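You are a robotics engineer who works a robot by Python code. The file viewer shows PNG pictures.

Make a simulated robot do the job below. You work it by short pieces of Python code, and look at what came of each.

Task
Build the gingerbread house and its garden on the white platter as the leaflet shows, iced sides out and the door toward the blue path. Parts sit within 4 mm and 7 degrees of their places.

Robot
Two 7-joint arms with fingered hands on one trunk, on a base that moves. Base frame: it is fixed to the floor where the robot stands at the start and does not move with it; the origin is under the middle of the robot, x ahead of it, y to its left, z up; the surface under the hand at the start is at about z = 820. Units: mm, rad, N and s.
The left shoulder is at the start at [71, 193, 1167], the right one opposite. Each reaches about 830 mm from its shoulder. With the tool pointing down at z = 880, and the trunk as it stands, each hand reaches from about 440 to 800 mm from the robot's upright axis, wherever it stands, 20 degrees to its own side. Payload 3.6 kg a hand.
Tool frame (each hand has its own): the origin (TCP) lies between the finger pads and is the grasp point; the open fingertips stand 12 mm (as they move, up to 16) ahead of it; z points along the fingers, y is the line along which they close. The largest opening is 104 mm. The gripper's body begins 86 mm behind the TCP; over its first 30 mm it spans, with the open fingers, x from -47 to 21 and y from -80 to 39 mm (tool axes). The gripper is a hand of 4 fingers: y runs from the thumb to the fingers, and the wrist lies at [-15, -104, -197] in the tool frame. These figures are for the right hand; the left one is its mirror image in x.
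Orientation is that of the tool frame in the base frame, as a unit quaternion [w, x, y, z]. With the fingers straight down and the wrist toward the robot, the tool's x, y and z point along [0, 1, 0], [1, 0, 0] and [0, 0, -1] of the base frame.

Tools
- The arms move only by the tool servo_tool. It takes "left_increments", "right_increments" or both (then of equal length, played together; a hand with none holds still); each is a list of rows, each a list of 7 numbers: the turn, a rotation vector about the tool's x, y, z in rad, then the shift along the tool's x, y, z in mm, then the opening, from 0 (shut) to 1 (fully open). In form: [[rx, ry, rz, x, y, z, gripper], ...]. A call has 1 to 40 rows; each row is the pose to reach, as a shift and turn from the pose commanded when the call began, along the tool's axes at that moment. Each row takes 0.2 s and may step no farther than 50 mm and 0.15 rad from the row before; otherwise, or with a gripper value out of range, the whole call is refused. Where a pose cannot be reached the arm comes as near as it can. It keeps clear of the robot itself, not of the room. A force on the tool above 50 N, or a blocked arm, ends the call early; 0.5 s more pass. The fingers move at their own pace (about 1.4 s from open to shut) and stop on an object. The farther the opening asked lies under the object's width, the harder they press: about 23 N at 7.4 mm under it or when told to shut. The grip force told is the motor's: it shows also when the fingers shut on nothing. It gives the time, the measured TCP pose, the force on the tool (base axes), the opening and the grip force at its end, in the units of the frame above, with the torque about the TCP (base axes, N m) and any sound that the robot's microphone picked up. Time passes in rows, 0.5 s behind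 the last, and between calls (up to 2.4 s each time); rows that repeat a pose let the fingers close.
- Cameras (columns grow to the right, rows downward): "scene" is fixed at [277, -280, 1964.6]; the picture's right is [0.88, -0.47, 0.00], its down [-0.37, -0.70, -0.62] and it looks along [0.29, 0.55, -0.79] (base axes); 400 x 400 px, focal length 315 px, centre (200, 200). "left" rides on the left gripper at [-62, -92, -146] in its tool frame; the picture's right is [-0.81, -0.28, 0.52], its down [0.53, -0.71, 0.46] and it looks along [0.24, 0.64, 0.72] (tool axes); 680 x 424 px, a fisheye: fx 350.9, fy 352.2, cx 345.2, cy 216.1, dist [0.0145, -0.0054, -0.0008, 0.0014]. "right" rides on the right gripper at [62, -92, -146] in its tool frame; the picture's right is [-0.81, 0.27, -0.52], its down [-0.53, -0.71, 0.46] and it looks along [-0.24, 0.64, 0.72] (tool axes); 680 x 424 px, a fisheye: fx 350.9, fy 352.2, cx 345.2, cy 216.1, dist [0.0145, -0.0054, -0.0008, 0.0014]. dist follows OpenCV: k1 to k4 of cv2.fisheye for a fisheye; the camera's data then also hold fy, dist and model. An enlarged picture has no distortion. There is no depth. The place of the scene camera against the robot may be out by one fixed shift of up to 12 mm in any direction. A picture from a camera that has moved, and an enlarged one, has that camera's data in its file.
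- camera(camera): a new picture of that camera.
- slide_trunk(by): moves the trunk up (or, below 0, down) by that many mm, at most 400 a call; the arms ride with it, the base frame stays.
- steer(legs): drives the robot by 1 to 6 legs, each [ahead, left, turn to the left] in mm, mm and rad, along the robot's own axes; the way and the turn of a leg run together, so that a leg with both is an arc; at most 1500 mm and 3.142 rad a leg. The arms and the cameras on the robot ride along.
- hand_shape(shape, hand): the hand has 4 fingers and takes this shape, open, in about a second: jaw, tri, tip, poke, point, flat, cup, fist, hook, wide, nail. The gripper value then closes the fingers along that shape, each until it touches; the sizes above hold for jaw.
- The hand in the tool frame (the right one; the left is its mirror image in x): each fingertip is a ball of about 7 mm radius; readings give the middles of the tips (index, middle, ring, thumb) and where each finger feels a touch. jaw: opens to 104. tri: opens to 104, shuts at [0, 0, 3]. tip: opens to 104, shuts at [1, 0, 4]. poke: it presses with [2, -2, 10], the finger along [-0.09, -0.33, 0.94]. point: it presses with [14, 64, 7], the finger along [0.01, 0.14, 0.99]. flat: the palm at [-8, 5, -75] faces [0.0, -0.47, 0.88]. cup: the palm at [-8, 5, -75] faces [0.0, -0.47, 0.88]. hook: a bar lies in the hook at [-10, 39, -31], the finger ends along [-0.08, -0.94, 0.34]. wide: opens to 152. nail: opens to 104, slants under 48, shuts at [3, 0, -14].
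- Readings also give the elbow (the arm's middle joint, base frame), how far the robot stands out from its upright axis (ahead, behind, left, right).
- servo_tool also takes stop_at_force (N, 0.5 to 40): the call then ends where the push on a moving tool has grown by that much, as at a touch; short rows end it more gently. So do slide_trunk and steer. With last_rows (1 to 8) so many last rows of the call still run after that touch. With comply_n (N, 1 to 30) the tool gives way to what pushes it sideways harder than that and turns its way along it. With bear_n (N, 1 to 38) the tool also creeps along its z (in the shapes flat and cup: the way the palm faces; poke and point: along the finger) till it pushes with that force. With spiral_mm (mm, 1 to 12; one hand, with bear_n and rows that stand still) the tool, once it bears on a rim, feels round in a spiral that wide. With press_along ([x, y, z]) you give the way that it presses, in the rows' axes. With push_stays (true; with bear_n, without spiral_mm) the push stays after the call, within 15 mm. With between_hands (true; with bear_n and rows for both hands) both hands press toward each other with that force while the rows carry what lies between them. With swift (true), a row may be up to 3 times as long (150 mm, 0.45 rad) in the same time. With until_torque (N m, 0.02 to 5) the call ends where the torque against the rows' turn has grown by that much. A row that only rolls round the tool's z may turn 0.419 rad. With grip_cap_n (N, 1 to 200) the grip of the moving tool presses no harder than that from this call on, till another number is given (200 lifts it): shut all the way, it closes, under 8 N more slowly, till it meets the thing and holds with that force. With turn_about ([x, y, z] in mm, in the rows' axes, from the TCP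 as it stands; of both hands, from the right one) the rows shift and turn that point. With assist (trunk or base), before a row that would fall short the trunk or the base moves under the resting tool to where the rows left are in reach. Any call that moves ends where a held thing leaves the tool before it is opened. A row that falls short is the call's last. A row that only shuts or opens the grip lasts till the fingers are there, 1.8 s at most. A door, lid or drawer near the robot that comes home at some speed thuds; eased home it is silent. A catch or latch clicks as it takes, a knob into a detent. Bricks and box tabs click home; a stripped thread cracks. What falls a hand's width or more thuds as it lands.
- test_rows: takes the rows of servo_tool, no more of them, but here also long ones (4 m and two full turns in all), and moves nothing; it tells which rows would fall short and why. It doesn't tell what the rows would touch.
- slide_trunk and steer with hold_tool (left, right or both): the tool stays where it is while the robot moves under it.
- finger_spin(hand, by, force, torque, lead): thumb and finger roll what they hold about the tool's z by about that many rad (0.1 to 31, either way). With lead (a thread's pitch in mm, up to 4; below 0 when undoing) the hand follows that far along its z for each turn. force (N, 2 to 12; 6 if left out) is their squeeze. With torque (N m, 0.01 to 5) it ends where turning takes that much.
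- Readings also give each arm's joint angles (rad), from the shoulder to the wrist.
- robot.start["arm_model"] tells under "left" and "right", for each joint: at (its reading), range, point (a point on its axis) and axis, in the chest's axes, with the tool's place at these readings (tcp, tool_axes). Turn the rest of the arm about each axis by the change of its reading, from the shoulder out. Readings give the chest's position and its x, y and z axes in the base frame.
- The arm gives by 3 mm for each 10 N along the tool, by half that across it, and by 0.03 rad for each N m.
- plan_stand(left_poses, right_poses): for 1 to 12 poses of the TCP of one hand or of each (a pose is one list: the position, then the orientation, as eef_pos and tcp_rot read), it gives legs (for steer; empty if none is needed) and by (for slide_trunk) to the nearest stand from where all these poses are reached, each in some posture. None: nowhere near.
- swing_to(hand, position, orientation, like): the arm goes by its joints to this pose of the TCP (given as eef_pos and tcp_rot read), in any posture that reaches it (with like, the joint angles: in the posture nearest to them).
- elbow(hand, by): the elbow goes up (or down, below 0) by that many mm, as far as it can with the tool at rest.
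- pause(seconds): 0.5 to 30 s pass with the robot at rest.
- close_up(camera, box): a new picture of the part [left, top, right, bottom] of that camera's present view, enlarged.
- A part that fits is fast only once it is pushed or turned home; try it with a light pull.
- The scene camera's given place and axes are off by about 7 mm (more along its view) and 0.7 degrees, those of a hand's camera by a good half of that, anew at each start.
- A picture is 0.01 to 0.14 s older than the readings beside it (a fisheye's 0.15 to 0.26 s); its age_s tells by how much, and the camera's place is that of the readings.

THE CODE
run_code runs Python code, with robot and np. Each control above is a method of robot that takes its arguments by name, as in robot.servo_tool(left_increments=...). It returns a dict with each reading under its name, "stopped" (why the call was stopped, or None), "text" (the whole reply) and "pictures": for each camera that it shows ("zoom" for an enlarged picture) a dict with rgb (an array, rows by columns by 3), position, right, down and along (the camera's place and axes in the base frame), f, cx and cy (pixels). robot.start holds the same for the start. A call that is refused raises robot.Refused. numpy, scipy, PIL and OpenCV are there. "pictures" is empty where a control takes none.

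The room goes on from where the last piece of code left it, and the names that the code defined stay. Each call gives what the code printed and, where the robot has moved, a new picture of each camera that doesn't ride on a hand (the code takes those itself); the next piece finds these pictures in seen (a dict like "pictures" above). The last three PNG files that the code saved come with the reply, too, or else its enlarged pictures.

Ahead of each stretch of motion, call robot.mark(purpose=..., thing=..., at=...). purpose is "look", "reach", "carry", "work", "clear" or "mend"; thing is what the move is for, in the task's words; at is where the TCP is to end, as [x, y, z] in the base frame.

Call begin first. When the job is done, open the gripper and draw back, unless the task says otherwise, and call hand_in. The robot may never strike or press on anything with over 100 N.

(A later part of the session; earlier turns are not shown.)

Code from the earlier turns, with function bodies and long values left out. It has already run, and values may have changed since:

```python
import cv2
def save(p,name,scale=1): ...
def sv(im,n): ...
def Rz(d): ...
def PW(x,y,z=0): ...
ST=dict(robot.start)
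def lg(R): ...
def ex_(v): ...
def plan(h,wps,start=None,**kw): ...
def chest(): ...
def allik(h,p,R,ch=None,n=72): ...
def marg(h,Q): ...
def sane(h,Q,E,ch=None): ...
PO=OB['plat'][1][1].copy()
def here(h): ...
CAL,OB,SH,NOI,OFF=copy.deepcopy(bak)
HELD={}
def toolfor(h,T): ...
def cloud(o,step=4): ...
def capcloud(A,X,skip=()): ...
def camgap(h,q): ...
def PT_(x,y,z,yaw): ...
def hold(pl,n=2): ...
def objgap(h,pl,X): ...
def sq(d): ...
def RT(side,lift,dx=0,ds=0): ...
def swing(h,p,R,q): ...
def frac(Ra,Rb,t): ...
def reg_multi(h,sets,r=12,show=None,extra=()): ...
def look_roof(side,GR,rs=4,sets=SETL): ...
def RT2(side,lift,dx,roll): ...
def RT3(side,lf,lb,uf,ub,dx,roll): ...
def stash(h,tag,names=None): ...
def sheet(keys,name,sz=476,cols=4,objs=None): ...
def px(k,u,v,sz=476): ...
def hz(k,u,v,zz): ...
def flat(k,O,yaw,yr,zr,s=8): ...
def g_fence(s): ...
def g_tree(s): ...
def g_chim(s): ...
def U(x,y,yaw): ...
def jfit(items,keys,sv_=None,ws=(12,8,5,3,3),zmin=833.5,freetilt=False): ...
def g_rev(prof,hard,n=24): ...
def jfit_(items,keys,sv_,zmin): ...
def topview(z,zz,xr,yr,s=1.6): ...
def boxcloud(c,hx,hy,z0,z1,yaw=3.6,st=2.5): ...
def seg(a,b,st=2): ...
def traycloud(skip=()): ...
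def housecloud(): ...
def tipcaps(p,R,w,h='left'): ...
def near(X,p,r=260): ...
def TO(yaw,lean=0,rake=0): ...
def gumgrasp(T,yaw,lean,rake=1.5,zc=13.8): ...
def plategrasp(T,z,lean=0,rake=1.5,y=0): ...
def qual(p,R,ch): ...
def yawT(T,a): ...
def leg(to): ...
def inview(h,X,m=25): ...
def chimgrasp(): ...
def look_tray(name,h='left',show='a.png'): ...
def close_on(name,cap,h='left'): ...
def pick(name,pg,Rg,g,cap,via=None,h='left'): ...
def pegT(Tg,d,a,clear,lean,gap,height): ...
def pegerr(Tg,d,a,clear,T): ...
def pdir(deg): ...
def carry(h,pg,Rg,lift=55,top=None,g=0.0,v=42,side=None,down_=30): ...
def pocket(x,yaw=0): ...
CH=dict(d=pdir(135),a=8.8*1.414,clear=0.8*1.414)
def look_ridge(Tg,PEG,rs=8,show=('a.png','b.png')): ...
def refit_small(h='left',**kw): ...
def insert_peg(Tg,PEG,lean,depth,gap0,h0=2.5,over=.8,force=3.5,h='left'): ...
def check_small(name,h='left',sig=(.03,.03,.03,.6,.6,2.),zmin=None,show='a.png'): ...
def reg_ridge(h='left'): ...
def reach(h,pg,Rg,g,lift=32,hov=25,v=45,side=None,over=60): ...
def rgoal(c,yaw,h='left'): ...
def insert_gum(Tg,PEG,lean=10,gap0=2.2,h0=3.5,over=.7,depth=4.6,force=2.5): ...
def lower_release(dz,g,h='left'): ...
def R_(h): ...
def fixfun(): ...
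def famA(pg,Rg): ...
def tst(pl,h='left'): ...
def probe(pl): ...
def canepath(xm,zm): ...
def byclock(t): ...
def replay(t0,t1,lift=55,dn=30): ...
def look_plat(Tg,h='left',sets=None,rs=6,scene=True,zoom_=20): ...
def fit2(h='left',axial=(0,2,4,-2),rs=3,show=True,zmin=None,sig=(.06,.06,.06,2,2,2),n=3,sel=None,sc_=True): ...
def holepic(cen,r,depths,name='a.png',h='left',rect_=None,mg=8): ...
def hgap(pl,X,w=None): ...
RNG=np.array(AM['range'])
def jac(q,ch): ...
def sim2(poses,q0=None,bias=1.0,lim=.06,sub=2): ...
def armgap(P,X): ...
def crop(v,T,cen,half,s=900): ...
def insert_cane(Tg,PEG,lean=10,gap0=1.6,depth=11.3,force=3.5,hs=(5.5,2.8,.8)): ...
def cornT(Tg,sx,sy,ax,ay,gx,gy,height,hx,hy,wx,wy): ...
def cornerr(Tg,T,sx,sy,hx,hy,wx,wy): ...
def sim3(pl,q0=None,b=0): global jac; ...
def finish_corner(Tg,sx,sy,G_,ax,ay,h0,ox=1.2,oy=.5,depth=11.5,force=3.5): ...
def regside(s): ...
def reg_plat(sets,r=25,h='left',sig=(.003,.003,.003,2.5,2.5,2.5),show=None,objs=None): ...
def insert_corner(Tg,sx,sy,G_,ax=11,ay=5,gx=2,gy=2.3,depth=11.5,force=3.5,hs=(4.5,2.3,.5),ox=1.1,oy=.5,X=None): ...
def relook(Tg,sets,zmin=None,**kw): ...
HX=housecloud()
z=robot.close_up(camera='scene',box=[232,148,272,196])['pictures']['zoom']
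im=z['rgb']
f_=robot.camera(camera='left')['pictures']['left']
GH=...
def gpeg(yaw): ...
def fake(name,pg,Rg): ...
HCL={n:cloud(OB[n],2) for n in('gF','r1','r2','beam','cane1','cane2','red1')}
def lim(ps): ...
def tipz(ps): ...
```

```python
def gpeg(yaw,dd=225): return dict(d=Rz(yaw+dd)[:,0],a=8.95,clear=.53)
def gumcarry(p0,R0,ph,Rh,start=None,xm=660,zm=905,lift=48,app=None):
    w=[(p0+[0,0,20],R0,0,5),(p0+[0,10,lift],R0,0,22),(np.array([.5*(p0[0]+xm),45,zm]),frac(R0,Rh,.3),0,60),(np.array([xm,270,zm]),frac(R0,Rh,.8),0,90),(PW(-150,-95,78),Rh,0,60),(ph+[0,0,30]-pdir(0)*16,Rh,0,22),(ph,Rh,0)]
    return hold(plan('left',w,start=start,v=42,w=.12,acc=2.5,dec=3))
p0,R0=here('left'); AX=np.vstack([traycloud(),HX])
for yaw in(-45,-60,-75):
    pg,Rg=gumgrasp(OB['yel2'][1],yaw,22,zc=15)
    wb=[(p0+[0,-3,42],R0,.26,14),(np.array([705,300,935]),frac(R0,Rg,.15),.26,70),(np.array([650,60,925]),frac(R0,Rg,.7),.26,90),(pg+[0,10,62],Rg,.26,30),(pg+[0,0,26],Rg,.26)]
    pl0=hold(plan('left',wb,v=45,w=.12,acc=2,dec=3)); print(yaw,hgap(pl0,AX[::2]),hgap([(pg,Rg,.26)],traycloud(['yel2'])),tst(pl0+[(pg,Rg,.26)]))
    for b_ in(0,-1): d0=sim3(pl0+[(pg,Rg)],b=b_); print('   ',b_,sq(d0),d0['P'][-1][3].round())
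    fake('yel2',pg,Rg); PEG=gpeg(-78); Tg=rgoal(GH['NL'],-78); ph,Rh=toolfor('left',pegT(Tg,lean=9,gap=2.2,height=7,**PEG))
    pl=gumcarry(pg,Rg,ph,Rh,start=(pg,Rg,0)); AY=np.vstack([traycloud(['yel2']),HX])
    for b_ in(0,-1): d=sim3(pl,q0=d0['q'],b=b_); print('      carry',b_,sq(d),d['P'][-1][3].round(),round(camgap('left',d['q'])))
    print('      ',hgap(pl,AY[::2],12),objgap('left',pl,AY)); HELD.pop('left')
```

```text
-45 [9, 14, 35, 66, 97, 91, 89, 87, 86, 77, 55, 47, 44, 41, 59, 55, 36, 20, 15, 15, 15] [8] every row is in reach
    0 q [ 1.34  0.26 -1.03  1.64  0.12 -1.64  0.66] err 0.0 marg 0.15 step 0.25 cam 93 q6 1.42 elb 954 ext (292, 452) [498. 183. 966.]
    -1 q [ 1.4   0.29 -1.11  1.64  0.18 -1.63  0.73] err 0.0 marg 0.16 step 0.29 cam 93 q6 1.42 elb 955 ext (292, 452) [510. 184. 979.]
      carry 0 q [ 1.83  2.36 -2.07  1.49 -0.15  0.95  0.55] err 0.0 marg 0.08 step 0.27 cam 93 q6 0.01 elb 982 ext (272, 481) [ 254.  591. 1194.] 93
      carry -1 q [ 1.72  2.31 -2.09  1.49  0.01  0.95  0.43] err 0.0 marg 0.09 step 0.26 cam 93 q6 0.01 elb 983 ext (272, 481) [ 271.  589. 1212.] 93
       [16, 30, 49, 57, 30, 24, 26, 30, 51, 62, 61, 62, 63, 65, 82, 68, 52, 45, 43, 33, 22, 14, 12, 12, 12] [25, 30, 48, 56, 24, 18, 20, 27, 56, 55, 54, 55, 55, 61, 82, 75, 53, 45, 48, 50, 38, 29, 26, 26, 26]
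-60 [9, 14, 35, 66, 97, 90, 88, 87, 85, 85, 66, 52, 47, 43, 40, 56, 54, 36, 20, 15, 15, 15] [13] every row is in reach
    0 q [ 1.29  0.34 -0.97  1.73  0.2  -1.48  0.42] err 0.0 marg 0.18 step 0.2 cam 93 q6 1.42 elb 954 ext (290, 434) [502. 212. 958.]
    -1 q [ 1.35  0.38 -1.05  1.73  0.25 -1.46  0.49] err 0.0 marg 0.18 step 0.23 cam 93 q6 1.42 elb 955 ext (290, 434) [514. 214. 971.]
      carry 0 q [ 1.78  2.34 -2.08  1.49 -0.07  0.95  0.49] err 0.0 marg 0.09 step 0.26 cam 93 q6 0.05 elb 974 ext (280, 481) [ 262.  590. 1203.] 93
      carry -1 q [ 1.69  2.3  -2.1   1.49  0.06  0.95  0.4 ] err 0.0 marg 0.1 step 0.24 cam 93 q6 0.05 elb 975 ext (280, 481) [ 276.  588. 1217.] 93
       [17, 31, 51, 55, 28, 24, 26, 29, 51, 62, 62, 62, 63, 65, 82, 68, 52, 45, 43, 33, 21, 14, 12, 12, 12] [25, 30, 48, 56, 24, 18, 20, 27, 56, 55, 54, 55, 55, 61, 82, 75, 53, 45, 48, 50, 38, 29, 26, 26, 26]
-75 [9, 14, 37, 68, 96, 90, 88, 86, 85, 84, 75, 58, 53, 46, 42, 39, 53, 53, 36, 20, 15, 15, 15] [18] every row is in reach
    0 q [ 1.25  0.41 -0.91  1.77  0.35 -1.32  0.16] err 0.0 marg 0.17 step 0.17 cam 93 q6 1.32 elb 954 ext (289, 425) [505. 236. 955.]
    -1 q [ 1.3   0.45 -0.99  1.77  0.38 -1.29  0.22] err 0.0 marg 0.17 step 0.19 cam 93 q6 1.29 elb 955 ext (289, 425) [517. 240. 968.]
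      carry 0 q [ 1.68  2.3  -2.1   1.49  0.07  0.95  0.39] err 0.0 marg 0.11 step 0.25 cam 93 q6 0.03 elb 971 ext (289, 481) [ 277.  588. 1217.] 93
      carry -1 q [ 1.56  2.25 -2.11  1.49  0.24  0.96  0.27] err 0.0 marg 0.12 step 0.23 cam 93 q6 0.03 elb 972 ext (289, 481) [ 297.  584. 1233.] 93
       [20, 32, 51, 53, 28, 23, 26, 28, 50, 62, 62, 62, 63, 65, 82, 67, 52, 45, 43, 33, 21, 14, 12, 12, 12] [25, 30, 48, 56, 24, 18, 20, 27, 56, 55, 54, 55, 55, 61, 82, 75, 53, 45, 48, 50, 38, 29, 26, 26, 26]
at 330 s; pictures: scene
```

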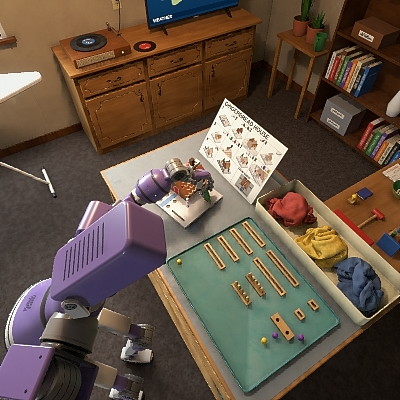

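```python
for q_,P,ps in list(zip(d['Q'],d['P'],pl))[::2]: print(ps[0].round(),q_,P[3].round(),P[5].round())
Q,E,dd=allik('left',ph,Rh,n=36); m=(Q[:,0]<1.0)&sane('left',Q,E)
for q_,e in zip(Q[m],E[m]): print('   ',q_,e.round(),round(marg('left',q_),2),round(camgap('left',q_)))
fake('yel2',pg,Rg)
for xm in(660,710,760):
    for zm in(905,950):
        pl=gumcarry(pg,Rg,ph,Rh,start=(pg,Rg,0),xm=xm,zm=zm)
        for b_ in(0,-1): d=sim3(pl,q0=d0['q'],b=b_); print(xm,zm,b_,sq(d),d['P'][-1][3].round(),round(camgap('left',d['q'])))
HELD.pop('left');
```

```text
[ 599. -134.  849.] [ 1.32  0.45 -0.99  1.78  0.4  -1.31  0.22] [520. 239. 972.] [ 514.  -44. 1035.]
[ 603. -100.  891.] [ 1.35  0.56 -0.94  1.94  0.49 -1.4   0.22] [535. 267. 989.] [ 517.   -8. 1076.]
[618. -21. 899.] [ 1.25  0.83 -0.86  2.14  0.58 -1.32  0.22] [ 536.  352. 1007.] [ 529.   73. 1081.]
[631.  57. 904.] [ 1.12  1.15 -0.77  2.28  0.68 -1.12  0.23] [ 519.  441. 1053.] [ 539.  154. 1084.]
[642. 136. 905.] [ 0.96  1.55 -0.76  2.34  0.7  -0.74  0.32] [ 483.  511. 1145.] [ 546.  236. 1081.]
[651. 216. 905.] [ 0.96  1.89 -0.98  2.32  0.47 -0.31  0.55] [ 439.  535. 1233.] [ 552.  319. 1077.]
[640. 295. 907.] [ 1.22  2.08 -1.37  2.28  0.22 -0.03  0.67] [ 379.  557. 1259.] [ 539.  400. 1076.]
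[609. 368. 910.] [ 1.38  2.27 -1.64  2.24  0.19  0.22  0.55] [ 314.  570. 1272.] [ 506.  475. 1078.]
[574. 440. 913.] [ 1.43  2.42 -1.8   2.13  0.18  0.48  0.44] [ 267.  568. 1284.] [ 470.  548. 1079.]
[558. 517. 906.] [ 1.46  2.43 -1.92  1.88  0.17  0.74  0.37] [ 258.  570. 1277.] [ 453.  626. 1070.]
[558. 585. 886.] [ 1.53  2.33 -2.05  1.57  0.18  0.95  0.32] [ 277.  580. 1249.] [ 454.  694. 1051.]
[569. 591. 864.] [ 1.58  2.26 -2.11  1.49  0.21  0.96  0.29] [ 294.  584. 1231.] [ 465.  701. 1029.]
[569. 591. 864.] [ 1.56  2.25 -2.11  1.49  0.24  0.96  0.27] [ 297.  584. 1233.] [ 465.  701. 1029.]
    [ 0.99  2.07 -2.06  1.49  0.83  1.16 -0.11] [ 386.  553. 1264.] 0.5 93
    [ 0.77  2.02 -1.99  1.49  0.98  1.26 -0.19] [ 415.  539. 1263.] 0.55 93
    [ 0.51  1.98 -1.89  1.49  1.12  1.37 -0.26] [ 442.  525. 1257.] 0.59 93
    [ 0.22  1.95 -1.75  1.49  1.25  1.48 -0.3 ] [ 468.  509. 1246.] 0.53 93
    [-0.09  1.94 -1.59  1.49  1.38  1.6  -0.33] [ 490.  494. 1230.] 0.41 93
    [-0.41  1.94 -1.43  1.49  1.5   1.72 -0.35] [ 509.  479. 1209.] 0.29 93
    [-0.71  1.97 -1.29  1.49  1.62  1.84 -0.35] [ 524.  465. 1185.] 0.16 93
    [-0.97  2.01 -1.17  1.49  1.75  1.96 -0.34] [ 534.  452. 1158.] 0.04 93
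    [ 0.77  2.02 -1.99  1.49 -2.16 -1.26  2.95] [ 415.  539. 1263.] 0.05 93
    [ 0.51  1.98 -1.89  1.49 -2.02 -1.37  2.89] [ 442.  525. 1257.] 0.12 93
    [ 0.22  1.95 -1.75  1.49 -1.89 -1.48  2.84] [ 468.  509. 1246.] 0.16 93
    [-0.09  1.94 -1.59  1.49 -1.76 -1.6   2.81] [ 490.  494. 1230.] 0.19 93
    [-0.41  1.94 -1.43  1.49 -1.64 -1.72  2.79] [ 509.  479. 1209.] 0.21 93
    [-0.71  1.97 -1.29  1.49 -1.52 -1.84  2.79] [ 524.  465. 1185.] 0.16 93
    [-0.97  2.01 -1.17  1.49 -1.39 -1.96  2.81] [ 534.  452. 1158.] 0.04 93
    [-0.38  0.53  1.44  1.49 -1.3   1.52  1.19] [225. 542. 995.] 0.49 73
    [-0.51  0.55  1.38  1.49 -1.17  1.41  1.15] [ 215.  555. 1021.] 0.6 79
    [-0.64  0.57  1.32  1.49 -1.03  1.3   1.1 ] [ 209.  567. 1050.] 0.51 83
    [-0.77  0.6   1.26  1.49 -0.89  1.2   1.02] [ 209.  577. 1081.] 0.38 87
    [-0.9   0.64  1.2   1.49 -0.72  1.11  0.93] [ 213.  584. 1111.] 0.25 91
    [-1.04  0.68  1.15  1.49 -0.54  1.04  0.82] [ 223.  589. 1141.] 0.11 92
    [-0.12  0.51  1.58  1.49 -1.55  1.76  1.23] [259. 513. 950.] 0.24 63
    [-0.25  0.52  1.51  1.49 -1.42  1.64  1.22] [240. 528. 971.] 0.37 68
    [-0.38  0.53  1.44  1.49  1.84 -1.52 -1.95] [225. 542. 995.] 0.49 73
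    [-0.51  0.55  1.38  1.49  1.97 -1.41 -1.99] [ 215.  555. 1021.] 0.6 79
    [-0.64  0.57  1.32  1.49  2.11 -1.3  -2.05] [ 209.  567. 1050.] 0.51 83
    [-0.77  0.6   1.26  1.49  2.26 -1.2  -2.12] [ 209.  577. 1081.] 0.38 87
    [-0.9   0.64  1.2   1.49  2.42 -1.11 -2.21] [ 213.  584. 1111.] 0.25 91
    [-1.04  0.68  1.15  1.49  2.6  -1.04 -2.33] [ 223.  589. 1141.] 0.11 92
    [-0.12  0.51  1.58  1.49  1.6  -1.76 -1.91] [259. 513. 950.] 0.24 63
    [-0.25  0.52  1.51  1.49  1.72 -1.64 -1.92] [240. 528. 971.] 0.37 68
660 905 0 q [ 1.68  2.3  -2.1   1.49  0.07  0.95  0.39] err 0.0 marg 0.11 step 0.25 cam 93 q6 0.03 elb 971 ext (289, 481) [ 277.  588. 1217.] 93
660 905 -1 q [ 1.56  2.25 -2.11  1.49  0.24  0.96  0.27] err 0.0 marg 0.12 step 0.23 cam 93 q6 0.03 elb 972 ext (289, 481) [ 297.  584. 1233.] 93
660 950 0 q [ 1.38  2.19 -2.11  1.49  0.46  1.01  0.12] err 0.0 marg 0.14 step 0.3 cam 93 q6 0.02 elb 971 ext (280, 481) [ 327.  575. 1250.] 93
660 950 -1 q [ 1.1   2.1  -2.08  1.49  0.74  1.12 -0.06] err 0.0 marg 0.14 step 0.27 cam 93 q6 0.02 elb 972 ext (280, 481) [ 371.  559. 1263.] 93
710 905 0 q [ 1.33  2.17 -2.11  1.49  0.52  1.03  0.08] err 0.0 marg 0.18 step 0.24 cam 93 q6 0.06 elb 971 ext (322, 481) [ 335.  573. 1253.] 93
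710 905 -1 q [ 1.05  2.08 -2.07  1.49  0.79  1.14 -0.09] err 0.0 marg 0.19 step 0.22 cam 93 q6 0.06 elb 972 ext (322, 481) [ 379.  556. 1264.] 93
710 950 0 q [ 0.9   2.04 -2.03  1.49  0.9   1.2  -0.15] err 0.0 marg 0.21 step 0.27 cam 93 q6 0.12 elb 971 ext (314, 481) [ 399.  547. 1265.] 93
710 950 -1 q [ 0.92  2.05 -2.04  1.49  0.88  1.19 -0.14] err 0.0 marg 0.2 step 0.45 cam 93 q6 0.2 elb 972 ext (314, 481) [ 395.  548. 1265.] 93
760 905 0 q [ 1.96  2.41 -2.04  1.49  2.8  -0.98 -2.46] err 4.3 marg 0.06 step 0.57 cam 93 q6 0.16 elb 971 ext (346, 481) [ 237.  591. 1170.] 93
760 905 -1 q [ 1.96  2.41 -2.04  1.49  2.8  -0.98 -2.46] err 4.3 marg 0.06 step 0.56 cam 93 q6 0.18 elb 972 ext (346, 481) [ 238.  591. 1171.] 93
760 950 0 q [ 1.96  2.41 -2.04  1.49  2.8  -0.98 -2.46] err 4.4 marg 0.06 step 0.42 cam 93 q6 0.26 elb 971 ext (343, 481) [ 237.  591. 1170.] 93
760 950 -1 q [ 1.96  2.41 -2.04  1.49  2.8  -0.98 -2.46] err 4.4 marg 0.06 step 0.41 cam 93 q6 0.27 elb 972 ext (343, 481) [ 238.  591. 1171.] 93
at 330 s; pictures: none, as the robot has not moved
```

```python
def gumcarry(p0,R0,ph,Rh,start=None,xm=690,zm=900,lift=48,fr=(0,0,.75),via=None):
    w=[(p0+[0,0,20],R0,0,5),(p0+[0,10,lift],R0,0,22),(np.array([.5*(p0[0]+xm),45,906]),frac(R0,Rh,fr[0]),0,60),(np.array([xm,270,zm]),frac(R0,Rh,fr[1]),0,90),(PW(-150,-95,78) if via is None else via,frac(R0,Rh,fr[2]),0,60),(ph+[0,0,30]-pdir(0)*16,Rh,0,22),(ph,Rh,0)]
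    return hold(plan('left',w,start=start,v=42,w=.12,acc=2.5,dec=3))
for yaw in(-15,-30,-45):
    pg,Rg=gumgrasp(OB['yel2'][1],yaw,22,zc=15)
    wb=[(p0+[0,-3,42],R0,.26,14),(np.array([705,300,925]),frac(R0,Rg,.15),.26,70),(np.array([660,60,920]),frac(R0,Rg,.7),.26,90),(pg+[0,10,62],Rg,.26,30),(pg+[0,0,26],Rg,.26)]
    pl0=hold(plan('left',wb,v=45,w=.12,acc=2,dec=3)); d0=sim3(pl0+[(pg,Rg)],b=-.5); print(yaw,hgap([(pg,Rg,.26)],traycloud(['yel2'])),sq(d0))
    fake('yel2',pg,Rg); PEG=gpeg(-78); Tg=rgoal(GH['NL'],-78); ph,Rh=toolfor('left',pegT(Tg,lean=9,gap=2.2,height=7,**PEG))
    for xm in(680,730):
      for zm in(880,905):
        pl=gumcarry(pg,Rg,ph,Rh,start=(pg,Rg,0),xm=xm,zm=zm)
        for b_ in(0,-1): d=sim3(pl,q0=d0['q'],b=b_); print('     ',xm,zm,b_,sq(d),d['P'][-1][3].round(),round(camgap('left',d['q'])))
    HELD.pop('left')
```

```text
-15 [3] q [ 1.77  0.16 -1.56  1.33  0.59 -1.78  1.39] err 0.0 marg 0.06 step 0.37 cam 93 q6 1.42 elb 954 ext (306, 508)
      680 880 0 q [ 1.58  2.26 -2.11  1.49  0.21  0.96  0.29] err 2.8 marg 0.06 step 0.37 cam 93 q6 0.07 elb 1070 ext (258, 505) [ 293.  585. 1231.] 93
      680 880 -1 q [ 1.51  2.23 -2.11  1.49  0.31  0.97  0.22] err 2.8 marg 0.06 step 0.31 cam 93 q6 0.07 elb 1071 ext (258, 505) [ 306.  581. 1239.] 93
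      680 905 0 q [ 1.6   2.27 -2.11  1.49  0.19  0.96  0.31] err 5.9 marg 0.06 step 0.41 cam 93 q6 0.08 elb 1070 ext (258, 505) [ 290.  585. 1229.] 93
      680 905 -1 q [ 1.54  2.24 -2.11  1.49  0.27  0.97  0.25] err 5.9 marg 0.06 step 0.33 cam 93 q6 0.08 elb 1071 ext (258, 505) [ 300.  583. 1236.] 93
      730 880 0 q [ 1.66  2.29 -2.1   1.49  0.11  0.95  0.36] err 0.0 marg 0.06 step 0.27 cam 93 q6 0.06 elb 1070 ext (275, 505) [ 281.  587. 1222.] 93
      730 880 -1 q [ 1.55  2.25 -2.11  1.49  0.26  0.97  0.26] err 0.0 marg 0.07 step 0.28 cam 93 q6 0.06 elb 1071 ext (275, 505) [ 299.  583. 1235.] 93
      730 905 0 q [ 1.57  2.26 -2.11  1.49  0.22  0.96  0.28] err 0.0 marg 0.07 step 0.28 cam 93 q6 0.07 elb 1070 ext (273, 505) [ 295.  584. 1232.] 93
      730 905 -1 q [ 1.44  2.21 -2.12  1.49  0.39  0.99  0.16] err 0.0 marg 0.08 step 0.3 cam 93 q6 0.07 elb 1071 ext (273, 505) [ 317.  578. 1245.] 93
-30 [6] q [ 1.52  0.23 -1.24  1.51  0.25 -1.76  1.  ] err 0.0 marg 0.06 step 0.3 cam 93 q6 1.42 elb 954 ext (302, 478)
      680 880 0 q [ 1.68  2.3  -2.1   1.49  0.07  0.95  0.39] err 0.0 marg 0.07 step 0.59 cam 93 q6 0.12 elb 1007 ext (268, 481) [ 277.  588. 1218.] 93
      680 880 -1 q [ 1.63  2.28 -2.1   1.49  0.14  0.95  0.34] err 0.0 marg 0.07 step 0.54 cam 93 q6 0.12 elb 1008 ext (268, 481) [ 285.  586. 1225.] 93
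      680 905 0 q [ 1.68  2.3  -2.1   1.49  0.08  0.95  0.38] err 0.0 marg 0.07 step 0.45 cam 93 q6 0.1 elb 1007 ext (264, 481) [ 278.  588. 1219.] 93
      680 905 -1 q [ 1.62  2.27 -2.11  1.49  0.16  0.95  0.33] err 0.0 marg 0.07 step 0.4 cam 93 q6 0.1 elb 1008 ext (264, 481) [ 287.  586. 1226.] 93
      730 880 0 q [ 1.73  2.32 -2.09  1.49 -0.01  0.95  0.44] err 0.0 marg 0.07 step 0.36 cam 93 q6 0.06 elb 1007 ext (290, 481) [ 269.  589. 1210.] 93
      730 880 -1 q [ 1.66  2.29 -2.1   1.49  0.1   0.95  0.37] err 0.0 marg 0.07 step 0.33 cam 93 q6 0.06 elb 1008 ext (290, 481) [ 281.  587. 1221.] 93
      730 905 0 q [ 1.71  2.31 -2.09  1.49  0.03  0.95  0.42] err 0.0 marg 0.07 step 0.25 cam 93 q6 0.05 elb 1007 ext (287, 481) [ 272.  589. 1214.] 93
      730 905 -1 q [ 1.68  2.3  -2.1   1.49  0.07  0.95  0.39] err 0.0 marg 0.07 step 0.23 cam 93 q6 0.05 elb 1008 ext (287, 481) [ 277.  588. 1218.] 93
-45 [8] q [ 1.36  0.27 -1.05  1.64  0.14 -1.64  0.68] err 0.0 marg 0.17 step 0.25 cam 93 q6 1.42 elb 954 ext (298, 452)
      680 880 0 q [ 1.79  2.34 -2.08  1.49 -0.09  0.95  0.5 ] err 0.0 marg 0.07 step 0.48 cam 93 q6 0.03 elb 972 ext (284, 481) [ 260.  591. 1201.] 93
      680 880 -1 q [ 1.75  2.33 -2.09  1.49 -0.03  0.95  0.46] err 0.0 marg 0.07 step 0.42 cam 93 q6 0.03 elb 973 ext (284, 481) [ 266.  590. 1207.] 93
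      680 905 0 q [ 1.78  2.34 -2.08  1.49 -0.07  0.95  0.49] err 0.0 marg 0.07 step 0.32 cam 93 q6 0.04 elb 972 ext (279, 481) [ 262.  590. 1203.] 93
      680 905 -1 q [ 1.75  2.32 -2.09  1.49 -0.02  0.95  0.45] err 0.0 marg 0.07 step 0.26 cam 93 q6 0.04 elb 973 ext (279, 481) [ 267.  590. 1209.] 93
      730 880 0 q [ 1.82  2.35 -2.07  1.49 -0.13  0.95  0.53] err 0.0 marg 0.06 step 0.26 cam 93 q6 0.07 elb 972 ext (306, 481) [ 257.  591. 1197.] 93
      730 880 -1 q [ 1.78  2.34 -2.08  1.49 -0.07  0.95  0.49] err 0.0 marg 0.06 step 0.24 cam 93 q6 0.07 elb 973 ext (306, 481) [ 262.  590. 1203.] 93
      730 905 0 q [ 1.81  2.35 -2.07  1.49 -0.12  0.95  0.53] err 0.0 marg 0.06 step 0.26 cam 93 q6 0.08 elb 972 ext (303, 481) [ 257.  591. 1197.] 93
      730 905 -1 q [ 1.75  2.32 -2.09  1.49 -0.02  0.95  0.45] err 0.0 marg 0.07 step 0.24 cam 93 q6 0.08 elb 973 ext (303, 481) [ 267.  590. 1208.] 93
at 330 s; pictures: none, as the robot has not moved
```

```python
def gumreach(p0,R0,pg,Rg,start=None,g=.26,xm=690,out=None,zm=922,hov=26):
    w=([(p0+[0,-3,42],R0,g,14)] if out is None else [(p0+out,R0,g,10),(PW(-150,-95,84),R0,g,50)])+[(np.array([xm,280,zm]),frac(R0,Rg,.25),g,80),(np.array([.5*(xm+pg[0]),50,920]),frac(R0,Rg,.8),g,90),(pg+[0,10,62],Rg,g,30),(pg+[0,0,hov],Rg,g)]
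    return hold(plan('left',w,start=start,v=45,w=.12,acc=2,dec=3))
def direct(p0,R0,ph,Rh,vias,g,start=None):
    n=len(vias); return hold(plan('left',[(np.array(v[0],float),frac(R0,Rh,v[1]),g,v[2]) for v in vias]+[(ph,Rh,g)],start=start,v=42,w=.12,acc=2.5,dec=3))
def chain(b_,XM=700):
    q=np.array(ST['left_joint angles']); pp,RR=here('left'); out=None
    for name,hole,pyaw,lean,yaw in(('yel2','NL',-72,22,-78),('pur1','NR',-88,22,-90),('pur2','FL',-60,0,-60)):
        pg,Rg=gumgrasp(OB[name][1],pyaw,lean,zc=15); pl0=gumreach(pp,RR,pg,Rg,start=(pp,RR,.26),out=out,xm=XM); d=sim3([(pp,RR)]+pl0+[(pg,Rg)],q0=q,b=b_); print(name,'reach',sq(d)); q=d['q']
        fake(name,pg,Rg); PEG=gpeg(yaw); Tg=rgoal(GH[hole],yaw); ph,Rh=toolfor('left',pegT(Tg,lean=9,gap=2.2,height=7,**PEG)); pe,Re=toolfor('left',(Tg[0],Tg[1]-[0,0,3]))
        pl=gumcarry(pg,Rg,ph,Rh,start=(pg,Rg,0),xm=XM,zm=905,fr=(.3,.8,1)); d=sim3(pl+[(pe,Re)],q0=q,b=b_); print('     carry',sq(d),round(camgap('left',d['q']))); q=d['q']; pp,RR=pe,Re; out=np.array([0,0,32])-pdir(0)*14; HELD.pop('left')
    return q,pp,RR
for b_ in(0,-1,.7): q_,pp,RR=chain(b_); print()
```

```text
yel2 reach q [ 1.23  0.38 -0.89  1.77  0.3  -1.36  0.19] err 0.0 marg 0.19 step 0.16 cam 93 q6 1.36 elb 950 ext (292, 426)
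     carry q [ 1.46  2.21 -2.02  1.52  0.12  0.87  0.43] err 0.0 marg 0.13 step 0.35 cam 93 q6 0.02 elb 952 ext (313, 481) 93
pur1 reach q [-1.09  2.51  1.19  1.67  0.79 -0.62  0.49] err 12.2 marg 0.06 step 0.34 cam 93 q6 0.03 elb 1142 ext (338, 475)
     carry q [-0.79  0.74  1.21  1.58  2.13 -1.23 -2.03] err 9.5 marg 0.06 step 0.28 cam 84 q6 0.5 elb 1071 ext (349, 474) 85
pur2 reach q [-1.09  2.51  1.23  1.41  1.16 -0.54  0.67] err 59.5 marg 0.06 step 0.25 cam 81 q6 0.54 elb 1091 ext (362, 502)
     carry q [-0.88  0.68  1.26  1.55  2.11 -1.24 -1.47] err 56.9 marg 0.06 step 0.17 cam 71 q6 0.56 elb 1090 ext (356, 500) 71

yel2 reach q [ 1.29  0.42 -0.97  1.77  0.34 -1.34  0.25] err 0.0 marg 0.19 step 0.19 cam 93 q6 1.34 elb 951 ext (292, 426)
     carry q [ 1.15  2.13 -1.99  1.52  0.49  0.93  0.17] err 0.0 marg 0.16 step 0.24 cam 93 q6 0.02 elb 967 ext (313, 481) 93
pur1 reach q [-1.09  2.51  1.19  1.67  0.79 -0.62  0.49] err 12.2 marg 0.06 step 0.31 cam 93 q6 0.04 elb 1142 ext (338, 475)
     carry q [-0.82  0.75  1.21  1.58  2.15 -1.21 -2.04] err 9.5 marg 0.06 step 0.28 cam 84 q6 0.51 elb 1073 ext (349, 474) 86
pur2 reach q [-1.09  2.51  1.23  1.41  1.16 -0.54  0.67] err 59.5 marg 0.06 step 0.25 cam 83 q6 0.54 elb 1099 ext (362, 502)
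     carry q [-0.91  0.68  1.25  1.55  2.14 -1.22 -1.49] err 56.9 marg 0.06 step 0.17 cam 72 q6 0.56 elb 1094 ext (356, 500) 72

yel2 reach q [ 1.19  0.35 -0.83  1.77  0.27 -1.37  0.13] err 0.0 marg 0.19 step 0.15 cam 93 q6 1.37 elb 940 ext (292, 426)
     carry q [-0.52  0.6   1.35  1.52  1.85 -1.42 -1.87] err 0.0 marg 0.27 step 0.46 cam 73 q6 0.8 elb 942 ext (313, 481) 74
pur1 reach q [-1.09  2.51  1.19  1.67  0.79 -0.62  0.49] err 12.2 marg 0.06 step 0.24 cam 66 q6 0.53 elb 1028 ext (338, 475)
     carry q [-0.77  0.74  1.22  1.58  2.11 -1.25 -2.02] err 9.5 marg 0.06 step 0.28 cam 84 q6 0.49 elb 1067 ext (349, 474) 84
pur2 reach q [-1.09  2.51  1.23  1.41  1.16 -0.54  0.67] err 59.5 marg 0.06 step 0.25 cam 79 q6 0.54 elb 1086 ext (362, 502)
     carry q [-0.85  0.67  1.26  1.55  2.08 -1.27 -1.46] err 56.9 marg 0.06 step 0.18 cam 69 q6 0.56 elb 1084 ext (356, 500) 69
at 330 s; pictures: none, as the robot has not moved
```

```python
import time
def ori(R):
    yaw=np.degrees(np.arctan2(R[1,1],R[0,1])); return yaw
def simf(poses,q0,b=0.,lim=.05):
    """fast version: one linear step per pose plus one correction"""
    q=np.array(q0,float); ch=CH; mx=0; mg=9; er=0; stp=0; lowz=9e9
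    for ps in poses:
        q_=q.copy()
        for it in range(3):
            p,R,P,J,ez=jac(q,ch); e=np.r_[(ps[0]-p)/300,lg(ps[1]@R.T)]; 
            if it==0: e=e*.5
            JJ=np.linalg.inv(J@J.T+1e-4*np.eye(6)); dq=J.T@(JJ@e)
            if it==0 and b:
                n=ez-J.T@(JJ@(J@ez)); g_=np.linalg.norm(n); dq=dq-n/max(g_,1e-9)*np.sign(b)*min(.06,abs(b)/max(g_,1e-6))
            q=q+np.clip(dq,-.4,.4)
        mx=max(mx,q[1]); mg=min(mg,(q-RNG[:,0]).min(),(RNG[:,1]-q).min()); stp=max(stp,np.abs(q-q_).max()); lowz=min(lowz,P[3,2])
    return q,mx,mg,stp,P[3,2]
CH=chest()
def cpath(x,pg,Rg,ph,Rh,start=None):
    x3,z3,f2,f3,f4,l2,l3,l4=x
    def O(f,l): R=frac(Rg,Rh,f); return R@ex_(np.array([0,1.,0])*np.radians(l)*LS)
    w=[(pg+[0,0,20],Rg,0,5),(pg+[0,10,48],Rg,0,22),(np.array([.5*(pg[0]+x3),45,max(908,.5*(z3+900))]),O(f2,l2),0,60),(np.array([x3,270,z3]),O(f3,l3),0,90),(PW(-150,-95,78),O(f4,l4),0,60),(ph+[0,0,30]-pdir(0)*16,Rh,0,22),(ph,Rh,0)]
    return hold(plan('left',w,start=start,v=42,w=.12,acc=2.5,dec=3))
LS=np.sign(lg(TO(0,0).T@TO(0,10))[1]); print(LS)
t0=time.time()
for pyaw in(-50,-72,-95):
    pg,Rg=gumgrasp(OB['yel2'][1],pyaw,22,zc=15); pl0=gumreach(p0,R0,pg,Rg,xm=700); q1=simf(pl0+[(pg,Rg)],ST['left_joint angles'])[0]
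    fake('yel2',pg,Rg); PEG=gpeg(-78); Tg=rgoal(GH['NL'],-78); ph,Rh=toolfor('left',pegT(Tg,lean=9,gap=2.2,height=7,**PEG)); HELD.pop('left')
    print(pyaw,q1,hgap([(pg,Rg,.26)],traycloud(['yel2'])))
    for x in([700,905,.3,.8,1,0,0,0],[700,905,.3,.8,1,-10,-20,0],[700,905,.3,.8,1,-20,-20,0],[700,905,.3,.8,1,-20,-10,0],[700,905,.3,.8,1,-20,0,0],[700,905,.3,.8,1,-20,-25,-20],[700,905,0,0,1,0,0,0],[700,905,1,1,1,0,0,0],[650,905,.3,.8,1,-20,-20,0],[760,905,.3,.8,1,-20,-20,0],[700,950,.3,.8,1,-20,-20,0]):
        pl=cpath(x,pg,Rg,ph,Rh,start=(pg,Rg,0)); print('   ',x,*[np.round(np.r_[r_[0][0],r_[1:]],2) for r_ in(simf(pl,q1,b) for b in(0,-1))])
print(time.time()-t0)
```

```text
1.0
-50 [ 1.3   0.28 -0.98  1.67  0.12 -1.59  0.56] [10]
    [700, 905, 0.3, 0.8, 1, 0, 0, 0] [   1.77    2.48    0.09    0.33 1204.08] [   1.66    2.46    0.11    0.3  1220.46]
    [700, 905, 0.3, 0.8, 1, -10, -20, 0] [   2.13    2.58   -0.01    0.59 1134.91] [   2.06    2.56    0.      0.55 1150.5 ]
    [700, 905, 0.3, 0.8, 1, -20, -20, 0] [ -0.38   1.4    0.33   0.57 995.14] [   2.04    2.56    0.01    0.51 1153.81]
    [700, 905, 0.3, 0.8, 1, -20, -10, 0] [  -0.42    1.39    0.33    0.51 1003.31] [   0.9     2.34    0.23    0.46 1264.65]
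    [700, 905, 0.3, 0.8, 1, -20, 0, 0] [  -0.5     1.48    0.26    0.54 1019.48] [   1.59    2.45    0.12    0.39 1229.45]
    [700, 905, 0.3, 0.8, 1, -20, -25, -20] [ -0.29   1.4    0.33   0.51 977.69] [   1.91    2.45   -0.02    0.48 1181.11]
    [700, 905, 0, 0, 1, 0, 0, 0] [   1.87    2.5     0.06    0.36 1186.76] [   1.81    2.49    0.07    0.28 1197.62]
    [700, 905, 1, 1, 1, 0, 0, 0] [   1.63    2.44    0.12    0.22 1224.23] [   1.45    2.42    0.14    0.2  1244.2 ]
    [650, 905, 0.3, 0.8, 1, -20, -20, 0] [ -0.39   1.34   0.28   0.61 996.95] [   0.93    2.35    0.21    0.54 1264.68]
    [760, 905, 0.3, 0.8, 1, -20, -20, 0] [ -0.36   1.4    0.34   0.34 991.25] [   1.89    2.52   -0.05    0.45 1184.2 ]
    [700, 950, 0.3, 0.8, 1, -20, -20, 0] [ -0.27   1.33   0.32   0.42 974.77] [   2.08    2.57   -0.      0.55 1145.4 ]
-72 [ 1.23  0.38 -0.89  1.77  0.3  -1.36  0.19] [17]
    [700, 905, 0.3, 0.8, 1, 0, 0, 0] [   1.62    2.44    0.13    0.36 1226.47] [   1.43    2.42    0.15    0.29 1245.88]
    [700, 905, 0.3, 0.8, 1, -10, -20, 0] [   2.05    2.55    0.01    0.49 1153.24] [   1.98    2.54    0.03    0.44 1166.79]
    [700, 905, 0.3, 0.8, 1, -20, -20, 0] [ -0.34   1.34   0.41   0.39 987.8 ] [   1.96    2.53    0.03    0.41 1171.14]
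    [700, 905, 0.3, 0.8, 1, -20, -10, 0] [ -0.4    1.37   0.38   0.52 999.27] [   2.08    2.57   -0.      0.57 1144.99]
    [700, 905, 0.3, 0.8, 1, -20, 0, 0] [  -0.48    1.37    0.33    0.6  1015.88] [   1.13    2.38    0.19    0.5  1262.03]
    [700, 905, 0.3, 0.8, 1, -20, -25, -20] [ -0.26   1.33   0.34   0.33 972.78] [   1.81    2.42   -0.17    0.69 1198.54]
    [700, 905, 0, 0, 1, 0, 0, 0] [   1.34    2.39    0.18    0.37 1252.94] [   1.07    2.38    0.19    0.28 1263.35]
    [700, 905, 1, 1, 1, 0, 0, 0] [   1.73    2.46    0.1     0.31 1211.24] [   1.57    2.44    0.12    0.23 1231.81]
    [650, 905, 0.3, 0.8, 1, -20, -20, 0] [ -0.36   1.35   0.36   0.47 990.68] [   2.06    2.56    0.      0.73 1149.31]
    [760, 905, 0.3, 0.8, 1, -20, -20, 0] [ -0.33   1.29   0.42   0.29 985.67] [ -0.36   1.44   0.43   0.48 991.54]
    [700, 950, 0.3, 0.8, 1, -20, -20, 0] [ -0.24   1.29   0.34   0.33 970.03] [ -0.32   1.41   0.39   0.44 983.66]
-95 [ 1.21  0.47 -0.81  1.75  0.63 -1.16 -0.29] [25]
    [700, 905, 0.3, 0.8, 1, 0, 0, 0] [   1.14    2.36    0.21    0.34 1261.65] [   0.89    2.34    0.22    0.29 1264.62]
    [700, 905, 0.3, 0.8, 1, -10, -20, 0] [ -0.34   1.36   0.42   0.47 988.02] [   1.88    2.51   -0.06    0.41 1185.89]
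    [700, 905, 0.3, 0.8, 1, -20, -20, 0] [ -0.34   1.33   0.42   0.33 986.17] [   1.87    2.51   -0.07    0.6  1187.79]
    [700, 905, 0.3, 0.8, 1, -20, -10, 0] [ -0.38   1.36   0.39   0.47 993.82] [   1.98    2.54    0.03    0.38 1167.34]
    [700, 905, 0.3, 0.8, 1, -20, 0, 0] [  -0.45    1.38    0.35    0.62 1009.14] [   2.13    2.58   -0.02    0.59 1135.48]
    [700, 905, 0.3, 0.8, 1, -20, -25, -20] [ -0.26   1.31   0.34   0.31 972.38] [ -0.3    1.46   0.35   0.43 978.82]
    [700, 905, 0, 0, 1, 0, 0, 0] [   1.97    2.53    0.04    0.42 1169.19] [   1.9     2.52   -0.03    0.37 1181.83]
    [700, 905, 1, 1, 1, 0, 0, 0] [   1.82    2.49    0.08    0.61 1196.76] [   1.67    2.46    0.11    0.35 1219.65]
    [650, 905, 0.3, 0.8, 1, -20, -20, 0] [ -0.35   1.35   0.37   0.4  989.14] [   1.95    2.53    0.03    0.5  1172.72]
    [760, 905, 0.3, 0.8, 1, -20, -20, 0] [ -0.33   1.3    0.42   0.32 985.73] [  -0.41    1.39    0.44    0.49 1001.18]
    [700, 950, 0.3, 0.8, 1, -20, -20, 0] [ -0.24   1.32   0.34   0.33 969.41] [ -0.35   1.56   0.41   0.75 989.25]
14.022248029708862
at 330 s; pictures: none, as the robot has not moved
```

```python
def turned(da,dx=0,dy=0):
    cp,cR=chest(); b0=np.array([100,171,0.]); Q=Rz(da); return (b0+Q@(cp-b0)+[dx,dy,0],Q@cR)
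def famM(pg,Rg,ch):
    Q,E,d=allik('left',pg,Rg,ch,n=72)
    if not len(Q): return 'none'
    ok=(Q[:,5]<0)&sane('left',Q,E,ch); s=''
    for nm,m in(('A',ok&(Q[:,0]<0.5)&(Q[:,2]>0)),('B',ok&(Q[:,0]>0.8)&(Q[:,2]<0))):
        s+=' %s%5.2f'%(nm,marg('left',Q[m]).max() if m.any() else -1)
    return s+' (%d)'%d
POS=[('yel2',gumgrasp(OB['yel2'][1],-75,22,zc=15)),('pur1',gumgrasp(OB['pur1'][1],-88,22,zc=15)),('pur2',gumgrasp(OB['pur2'][1],-65,0,zc=15)),('yel1',gumgrasp(OB['yel1'][1],-100,0,zc=15))]
POS+=[(n,plategrasp(OB[n][1],22,0,5)) for n in('fence1','fence2')]
POS+=[(k,gumgrasp((np.eye(3),GH[k]),y_,l_,zc=15)) for k,y_,l_ in(('NL',-78,22),('NR',-90,22),('FL',-60,0),('FR',-75,0))]
FLs=PT_(SH['p_fx'],SH['p_fy'],0,0); FRs=PT_(SH['p_fx'],-SH['p_fy'],0,0)
POS+=[(n,plategrasp(T_,12,0,5)) for n,T_ in(('fL',FLs),('fR',FRs))]
for n,(pg,Rg) in POS: print('%-7s'%n,' |'.join(famM(pg,Rg,turned(da)) for da in(0,-10,-20,-30)))
```

```text
yel2     A-1.00 B 0.74 (425) | A 0.14 B 0.59 (392) | A 0.32 B 0.46 (361) | A 0.35 B 0.35 (333)
pur1     A-1.00 B 0.89 (456) | A 0.19 B 0.74 (424) | A 0.39 B 0.60 (394) | A 0.50 B 0.50 (370)
pur2     A-1.00 B 0.79 (559) | A 0.07 B 1.09 (527) | A 0.28 B 1.12 (498) | A 0.51 B 0.99 (475)
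yel1     A 0.15 B 0.15 (281) | A 0.14 B 0.14 (280) | A 0.17 B 0.17 (288) | A 0.24 B-1.00 (305)
fence1   A 0.16 B 0.40 (347) | A 0.28 B 0.28 (316) | A 0.17 B 0.17 (288) | A 0.09 B 0.09 (266)
fence2   A 0.20 B 0.57 (391) | A 0.40 B 0.46 (360) | A 0.35 B 0.35 (335) | A 0.28 B 0.28 (315)
NL       A 0.58 B 0.20 (475) | A 0.52 B 0.07 (495) | A 0.47 B 0.07 (521) | A 0.42 B-1.00 (552)
NR       A 0.56 B 0.28 (465) | A 0.49 B 0.11 (482) | A 0.44 B-1.00 (506) | A 0.40 B-1.00 (535)
FL       A 0.51 B 0.31 (469) | A 0.46 B 0.27 (490) | A 0.42 B 0.02 (516) | A 0.38 B-1.00 (546)
FR       A 0.51 B 0.32 (458) | A 0.44 B 0.27 (474) | A 0.38 B 0.13 (497) | A 0.35 B-1.00 (526)
fL       A 0.54 B 0.08 (379) | A 0.48 B 0.17 (403) | A 0.40 B-1.00 (432) | A 0.36 B-1.00 (465)
fR       A 0.08 B 0.08 (264) | A 0.12 B 0.12 (275) | A 0.19 B-1.00 (294) | A 0.21 B-1.00 (319)
at 330 s; pictures: none, as the robot has not moved
```

```python
_chest=chest
def chain2(b_,da,q,pp,RR,verbose=True):
    global chest
    ch=turned(da); chest=lambda:ch
    try:
        out=None
        for name,hole,pyaw,lean,yaw in(('yel2','NL',-72,22,-78),('pur1','NR',-88,22,-90),('pur2','FL',-60,0,-60),('yel1','FR',-95,0,-75)):
            pg,Rg=gumgrasp(OB[name][1],pyaw,lean,zc=15)
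            if name=='yel2': pl0=hold(plan('left',[(np.array([660,20,925]),frac(RR,Rg,.7),.26,80),(pg+[0,10,62],Rg,.26,30),(pg+[0,0,26],Rg,.26)],start=(pp,RR,.26),v=45,w=.12,acc=2,dec=3))
            elif name=='yel1': pl0=hold(plan('left',[(pp+[0,0,40],RR,.26,14),(pg+[10,40,62],Rg,.26,30),(pg+[0,0,26],Rg,.26)],start=(pp,RR,.26),v=45,w=.12,acc=2,dec=3))
            else: pl0=gumreach(pp,RR,pg,Rg,start=(pp,RR,.26),out=out,xm=640)
            d=sim3([(pp,RR)]+pl0+[(pg,Rg)],q0=q,b=b_); print(name,'reach',sq(d)); q=d['q']
            fake(name,pg,Rg); PEG=gpeg(yaw); Tg=rgoal(GH[hole],yaw); ph,Rh=toolfor('left',pegT(Tg,lean=9,gap=2.2,height=7,**PEG)); pe,Re=toolfor('left',(Tg[0],Tg[1]-[0,0,3]))
            pl=gumcarry(pg,Rg,ph,Rh,start=(pg,Rg,0),xm=640,zm=905,fr=(.3,.8,1)) if name!='yel1' else hold(plan('left',[(pg+[0,0,45],Rg,0,14),(ph+[0,-10,35],Rh,0,22),(ph,Rh,0)],start=(pg,Rg,0),v=42,w=.12,acc=2.5,dec=3))
            d=sim3(pl+[(pe,Re)],q0=q,b=b_); print('     carry',sq(d),round(camgap('left',d['q']))); q=d['q']; pp,RR=pe,Re; out=np.array([0,0,32])-pdir(0)*14; HELD.pop('left')
        for name,Ts in(('fence1',FLs),('fence2',FRs)):
            pg,Rg=plategrasp(OB[name][1],22,0,5); pl0=hold(plan('left',[(pp+[0,0,55],RR,.26,14),(np.array([650,300,925]),frac(RR,Rg,.4),.26,80),(pg+[0,10,70],Rg,.26,30),(pg+[0,0,36],Rg,.26)],start=(pp,RR,.26),v=45,w=.12,acc=2,dec=3))
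            d=sim3([(pp,RR)]+pl0+[(pg,Rg)],q0=q,b=b_); print(name,'reach',sq(d)); q=d['q']
            pe,Re=plategrasp(Ts,10,0,5); pl=hold(plan('left',[(pg+[0,0,60],Rg,0,14),(np.array([620,330,915]),Re,0,80),(pe+[0,0,60],Re,0,30),(pe+[0,0,19],Re,0)],start=(pg,Rg,0),v=45,w=.12,acc=2,dec=3))
            d=sim3(pl+[(pe,Re)],q0=q,b=b_); print('     carry',sq(d),round(camgap('left',d['q']))); q=d['q']; pp,RR=pe,Re
    finally: chest=_chest
p0,R0=here('left'); p1=p0+[-8,-12,48]; q1=sim2([(p0+[0,0,25],R0),(p1,R0)],bias=0)['q']; b0=np.array([100,171,0.])
for da in(-20,):
  for b_ in(0,.7,-1): chain2(b_,da,q1,b0+Rz(da)@(p1-b0),Rz(da)@R0); print()
```

```text
yel2 reach q [ 0.96  0.81 -0.62  2.05  0.34 -1.39  0.36] err 0.0 marg 0.18 step 0.33 cam 93 q6 1.37 elb 963 ext (290, 375)
     carry q [ 1.62  2.42 -2.5   1.25  0.35  1.12  0.23] err 12.5 marg 0.06 step 1.34 cam 93 q6 0.09 elb 969 ext (258, 530) 93
pur1 reach q [ 1.63  1.16 -1.47  1.91  0.68 -0.81  0.4 ] err 0.0 marg 0.06 step 0.39 cam 93 q6 0.07 elb 1098 ext (277, 521)
     carry q [ 1.47  2.31 -2.46  1.34  0.42  1.15  0.07] err 0.0 marg 0.06 step 0.21 cam 93 q6 0.08 elb 1101 ext (282, 518) 93
pur2 reach q [ 1.21  0.76 -0.54  1.42  0.78 -1.11  0.23] err 0.0 marg 0.06 step 0.43 cam 93 q6 0.06 elb 996 ext (317, 506)
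     carry q [ 1.55  2.39 -2.51  1.28  0.3   1.13  0.72] err 0.0 marg 0.06 step 0.45 cam 91 q6 0.04 elb 999 ext (313, 517) 91
yel1 reach q [ 1.06  2.29 -1.9   2.36  0.4   0.38  0.34] err 0.0 marg 0.06 step 0.2 cam 91 q6 0.38 elb 1247 ext (273, 517)
     carry q [ 1.34  2.25 -2.44  1.39  0.41  1.16  0.5 ] err 0.0 marg 0.08 step 0.17 cam 93 q6 0.39 elb 1261 ext (270, 500) 93
fence1 reach q [-0.42  2.15  0.25  2.34  0.72 -1.37  2.56] err 22.0 marg 0.06 step 0.49 cam 93 q6 0.16 elb 1237 ext (258, 498)
     carry q [ 1.4   2.51 -2.51  1.9  -0.8  -0.47  2.94] err 49.0 marg 0.06 step 0.29 cam 93 q6 0.47 elb 1249 ext (258, 397) 93
fence2 reach q [-0.31  2.45 -0.09  2.16  0.74 -0.94  2.7 ] err 49.0 marg 0.06 step 0.22 cam 93 q6 0.47 elb 1290 ext (258, 397)
     carry q [ 1.1   2.39 -2.21  2.32 -0.57 -0.74  2.93] err 26.3 marg 0.06 step 0.24 cam 93 q6 0.64 elb 1312 ext (258, 331) 93

yel2 reach q [ 0.92  0.78 -0.56  2.05  0.32 -1.4   0.32] err 0.0 marg 0.18 step 0.28 cam 93 q6 1.4 elb 956 ext (290, 375)
     carry q [-0.75  0.33  1.49  1.25  2.04 -1.44 -2.12] err 12.6 marg 0.06 step 0.51 cam 80 q6 0.78 elb 958 ext (258, 530) 82
pur1 reach q [-0.93  2.05  0.95  1.91  0.61 -0.65  0.73] err 0.0 marg 0.13 step 0.21 cam 74 q6 0.65 elb 1067 ext (277, 521)
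     carry q [-0.81  0.39  1.39  1.34  2.12 -1.43 -2.19] err 0.0 marg 0.15 step 0.3 cam 82 q6 0.6 elb 1068 ext (282, 518) 84
pur2 reach q [-1.09  2.18  1.2   1.42  1.18 -0.59  0.69] err 0.0 marg 0.06 step 0.29 cam 77 q6 0.59 elb 1082 ext (317, 506)
     carry q [-0.85  0.34  1.41  1.28  2.08 -1.45 -1.65] err 0.0 marg 0.07 step 0.23 cam 63 q6 0.61 elb 1082 ext (313, 517) 63
yel1 reach q [-0.81  0.32  1.1   2.36  1.74 -1.19 -1.2 ] err 0.0 marg 0.11 step 0.2 cam 58 q6 1.19 elb 1072 ext (273, 517)
     carry q [-0.8   0.39  1.41  1.39  2.   -1.55 -1.69] err 0.0 marg 0.1 step 0.17 cam 59 q6 1.2 elb 1069 ext (270, 500) 60
fence1 reach q [ 0.62  1.15 -0.43  2.34  0.35 -1.86  1.77] err 22.0 marg 0.06 step 0.45 cam 53 q6 0.87 elb 1013 ext (258, 498)
     carry q [ 1.4   2.51 -2.51  1.9  -0.8  -0.47  2.94] err 49.0 marg 0.06 step 0.43 cam 93 q6 0.47 elb 1027 ext (258, 397) 93
fence2 reach q [-0.3   2.42 -0.08  2.16  0.75 -0.96  2.67] err 49.0 marg 0.06 step 0.22 cam 93 q6 0.47 elb 1290 ext (258, 397)
     carry q [ 1.17  2.43 -2.22  2.32 -0.52 -0.7   2.84] err 26.3 marg 0.06 step 0.24 cam 93 q6 0.64 elb 1308 ext (258, 331) 93

yel2 reach q [ 1.01  0.86 -0.7   2.05  0.36 -1.36  0.42] err 0.0 marg 0.18 step 0.44 cam 93 q6 1.3 elb 965 ext (290, 375)
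     carry q [ 1.62  2.41 -2.5   1.25  0.37  1.13  0.22] err 12.5 marg 0.06 step 1.33 cam 93 q6 0.09 elb 984 ext (258, 530) 93
pur1 reach q [-0.48  2.51  0.09  1.89  2.8   0.41 -0.98] err 12.9 marg 0.06 step 0.47 cam 93 q6 0.2 elb 1236 ext (277, 521)
     carry q [ 1.46  2.29 -2.47  1.34  0.45  1.16  0.06] err 12.4 marg 0.06 step 0.34 cam 93 q6 0.36 elb 1234 ext (282, 518) 93
pur2 reach q [-0.65  2.51  0.24  1.4   2.8  -0.01 -0.37] err 10.9 marg 0.06 step 0.45 cam 93 q6 0.01 elb 1237 ext (317, 506)
     carry q [ 1.91  2.51 -2.23  1.07  2.8  -1.27 -2.01] err 140.0 marg 0.06 step 0.57 cam 75 q6 0.0 elb 1128 ext (313, 572) 80
yel1 reach q [ 1.37  2.38 -2.01  2.36  2.8  -0.37 -2.1 ] err 43.0 marg 0.06 step 0.22 cam 76 q6 0.37 elb 1181 ext (273, 547)
     carry q [ 1.78  2.51 -2.18  1.35  2.8  -1.17 -2.13] err 42.2 marg 0.06 step 0.22 cam 82 q6 0.39 elb 1181 ext (270, 531) 86
fence1 reach q [-0.26  2.51 -0.64  2.45  2.8   1.    0.4 ] err 72.4 marg 0.06 step 0.4 cam 81 q6 0.1 elb 1212 ext (258, 510)
     carry q [ 0.28  1.59 -2.51  1.73  2.27  1.53  0.98] err 72.2 marg 0.06 step 0.23 cam 75 q6 0.7 elb 1155 ext (258, 433) 78
fence2 reach q [-0.28  2.51 -0.58  2.1   2.8   0.59  0.49] err 63.7 marg 0.06 step 0.31 cam 74 q6 0.54 elb 1155 ext (258, 433)
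     carry q [-0.22  2.08 -1.57  2.32  2.43  1.29  0.61] err 60.7 marg 0.06 step 0.29 cam 90 q6 0.54 elb 1254 ext (258, 347) 92
at 330 s; pictures: none, as the robot has not moved
```

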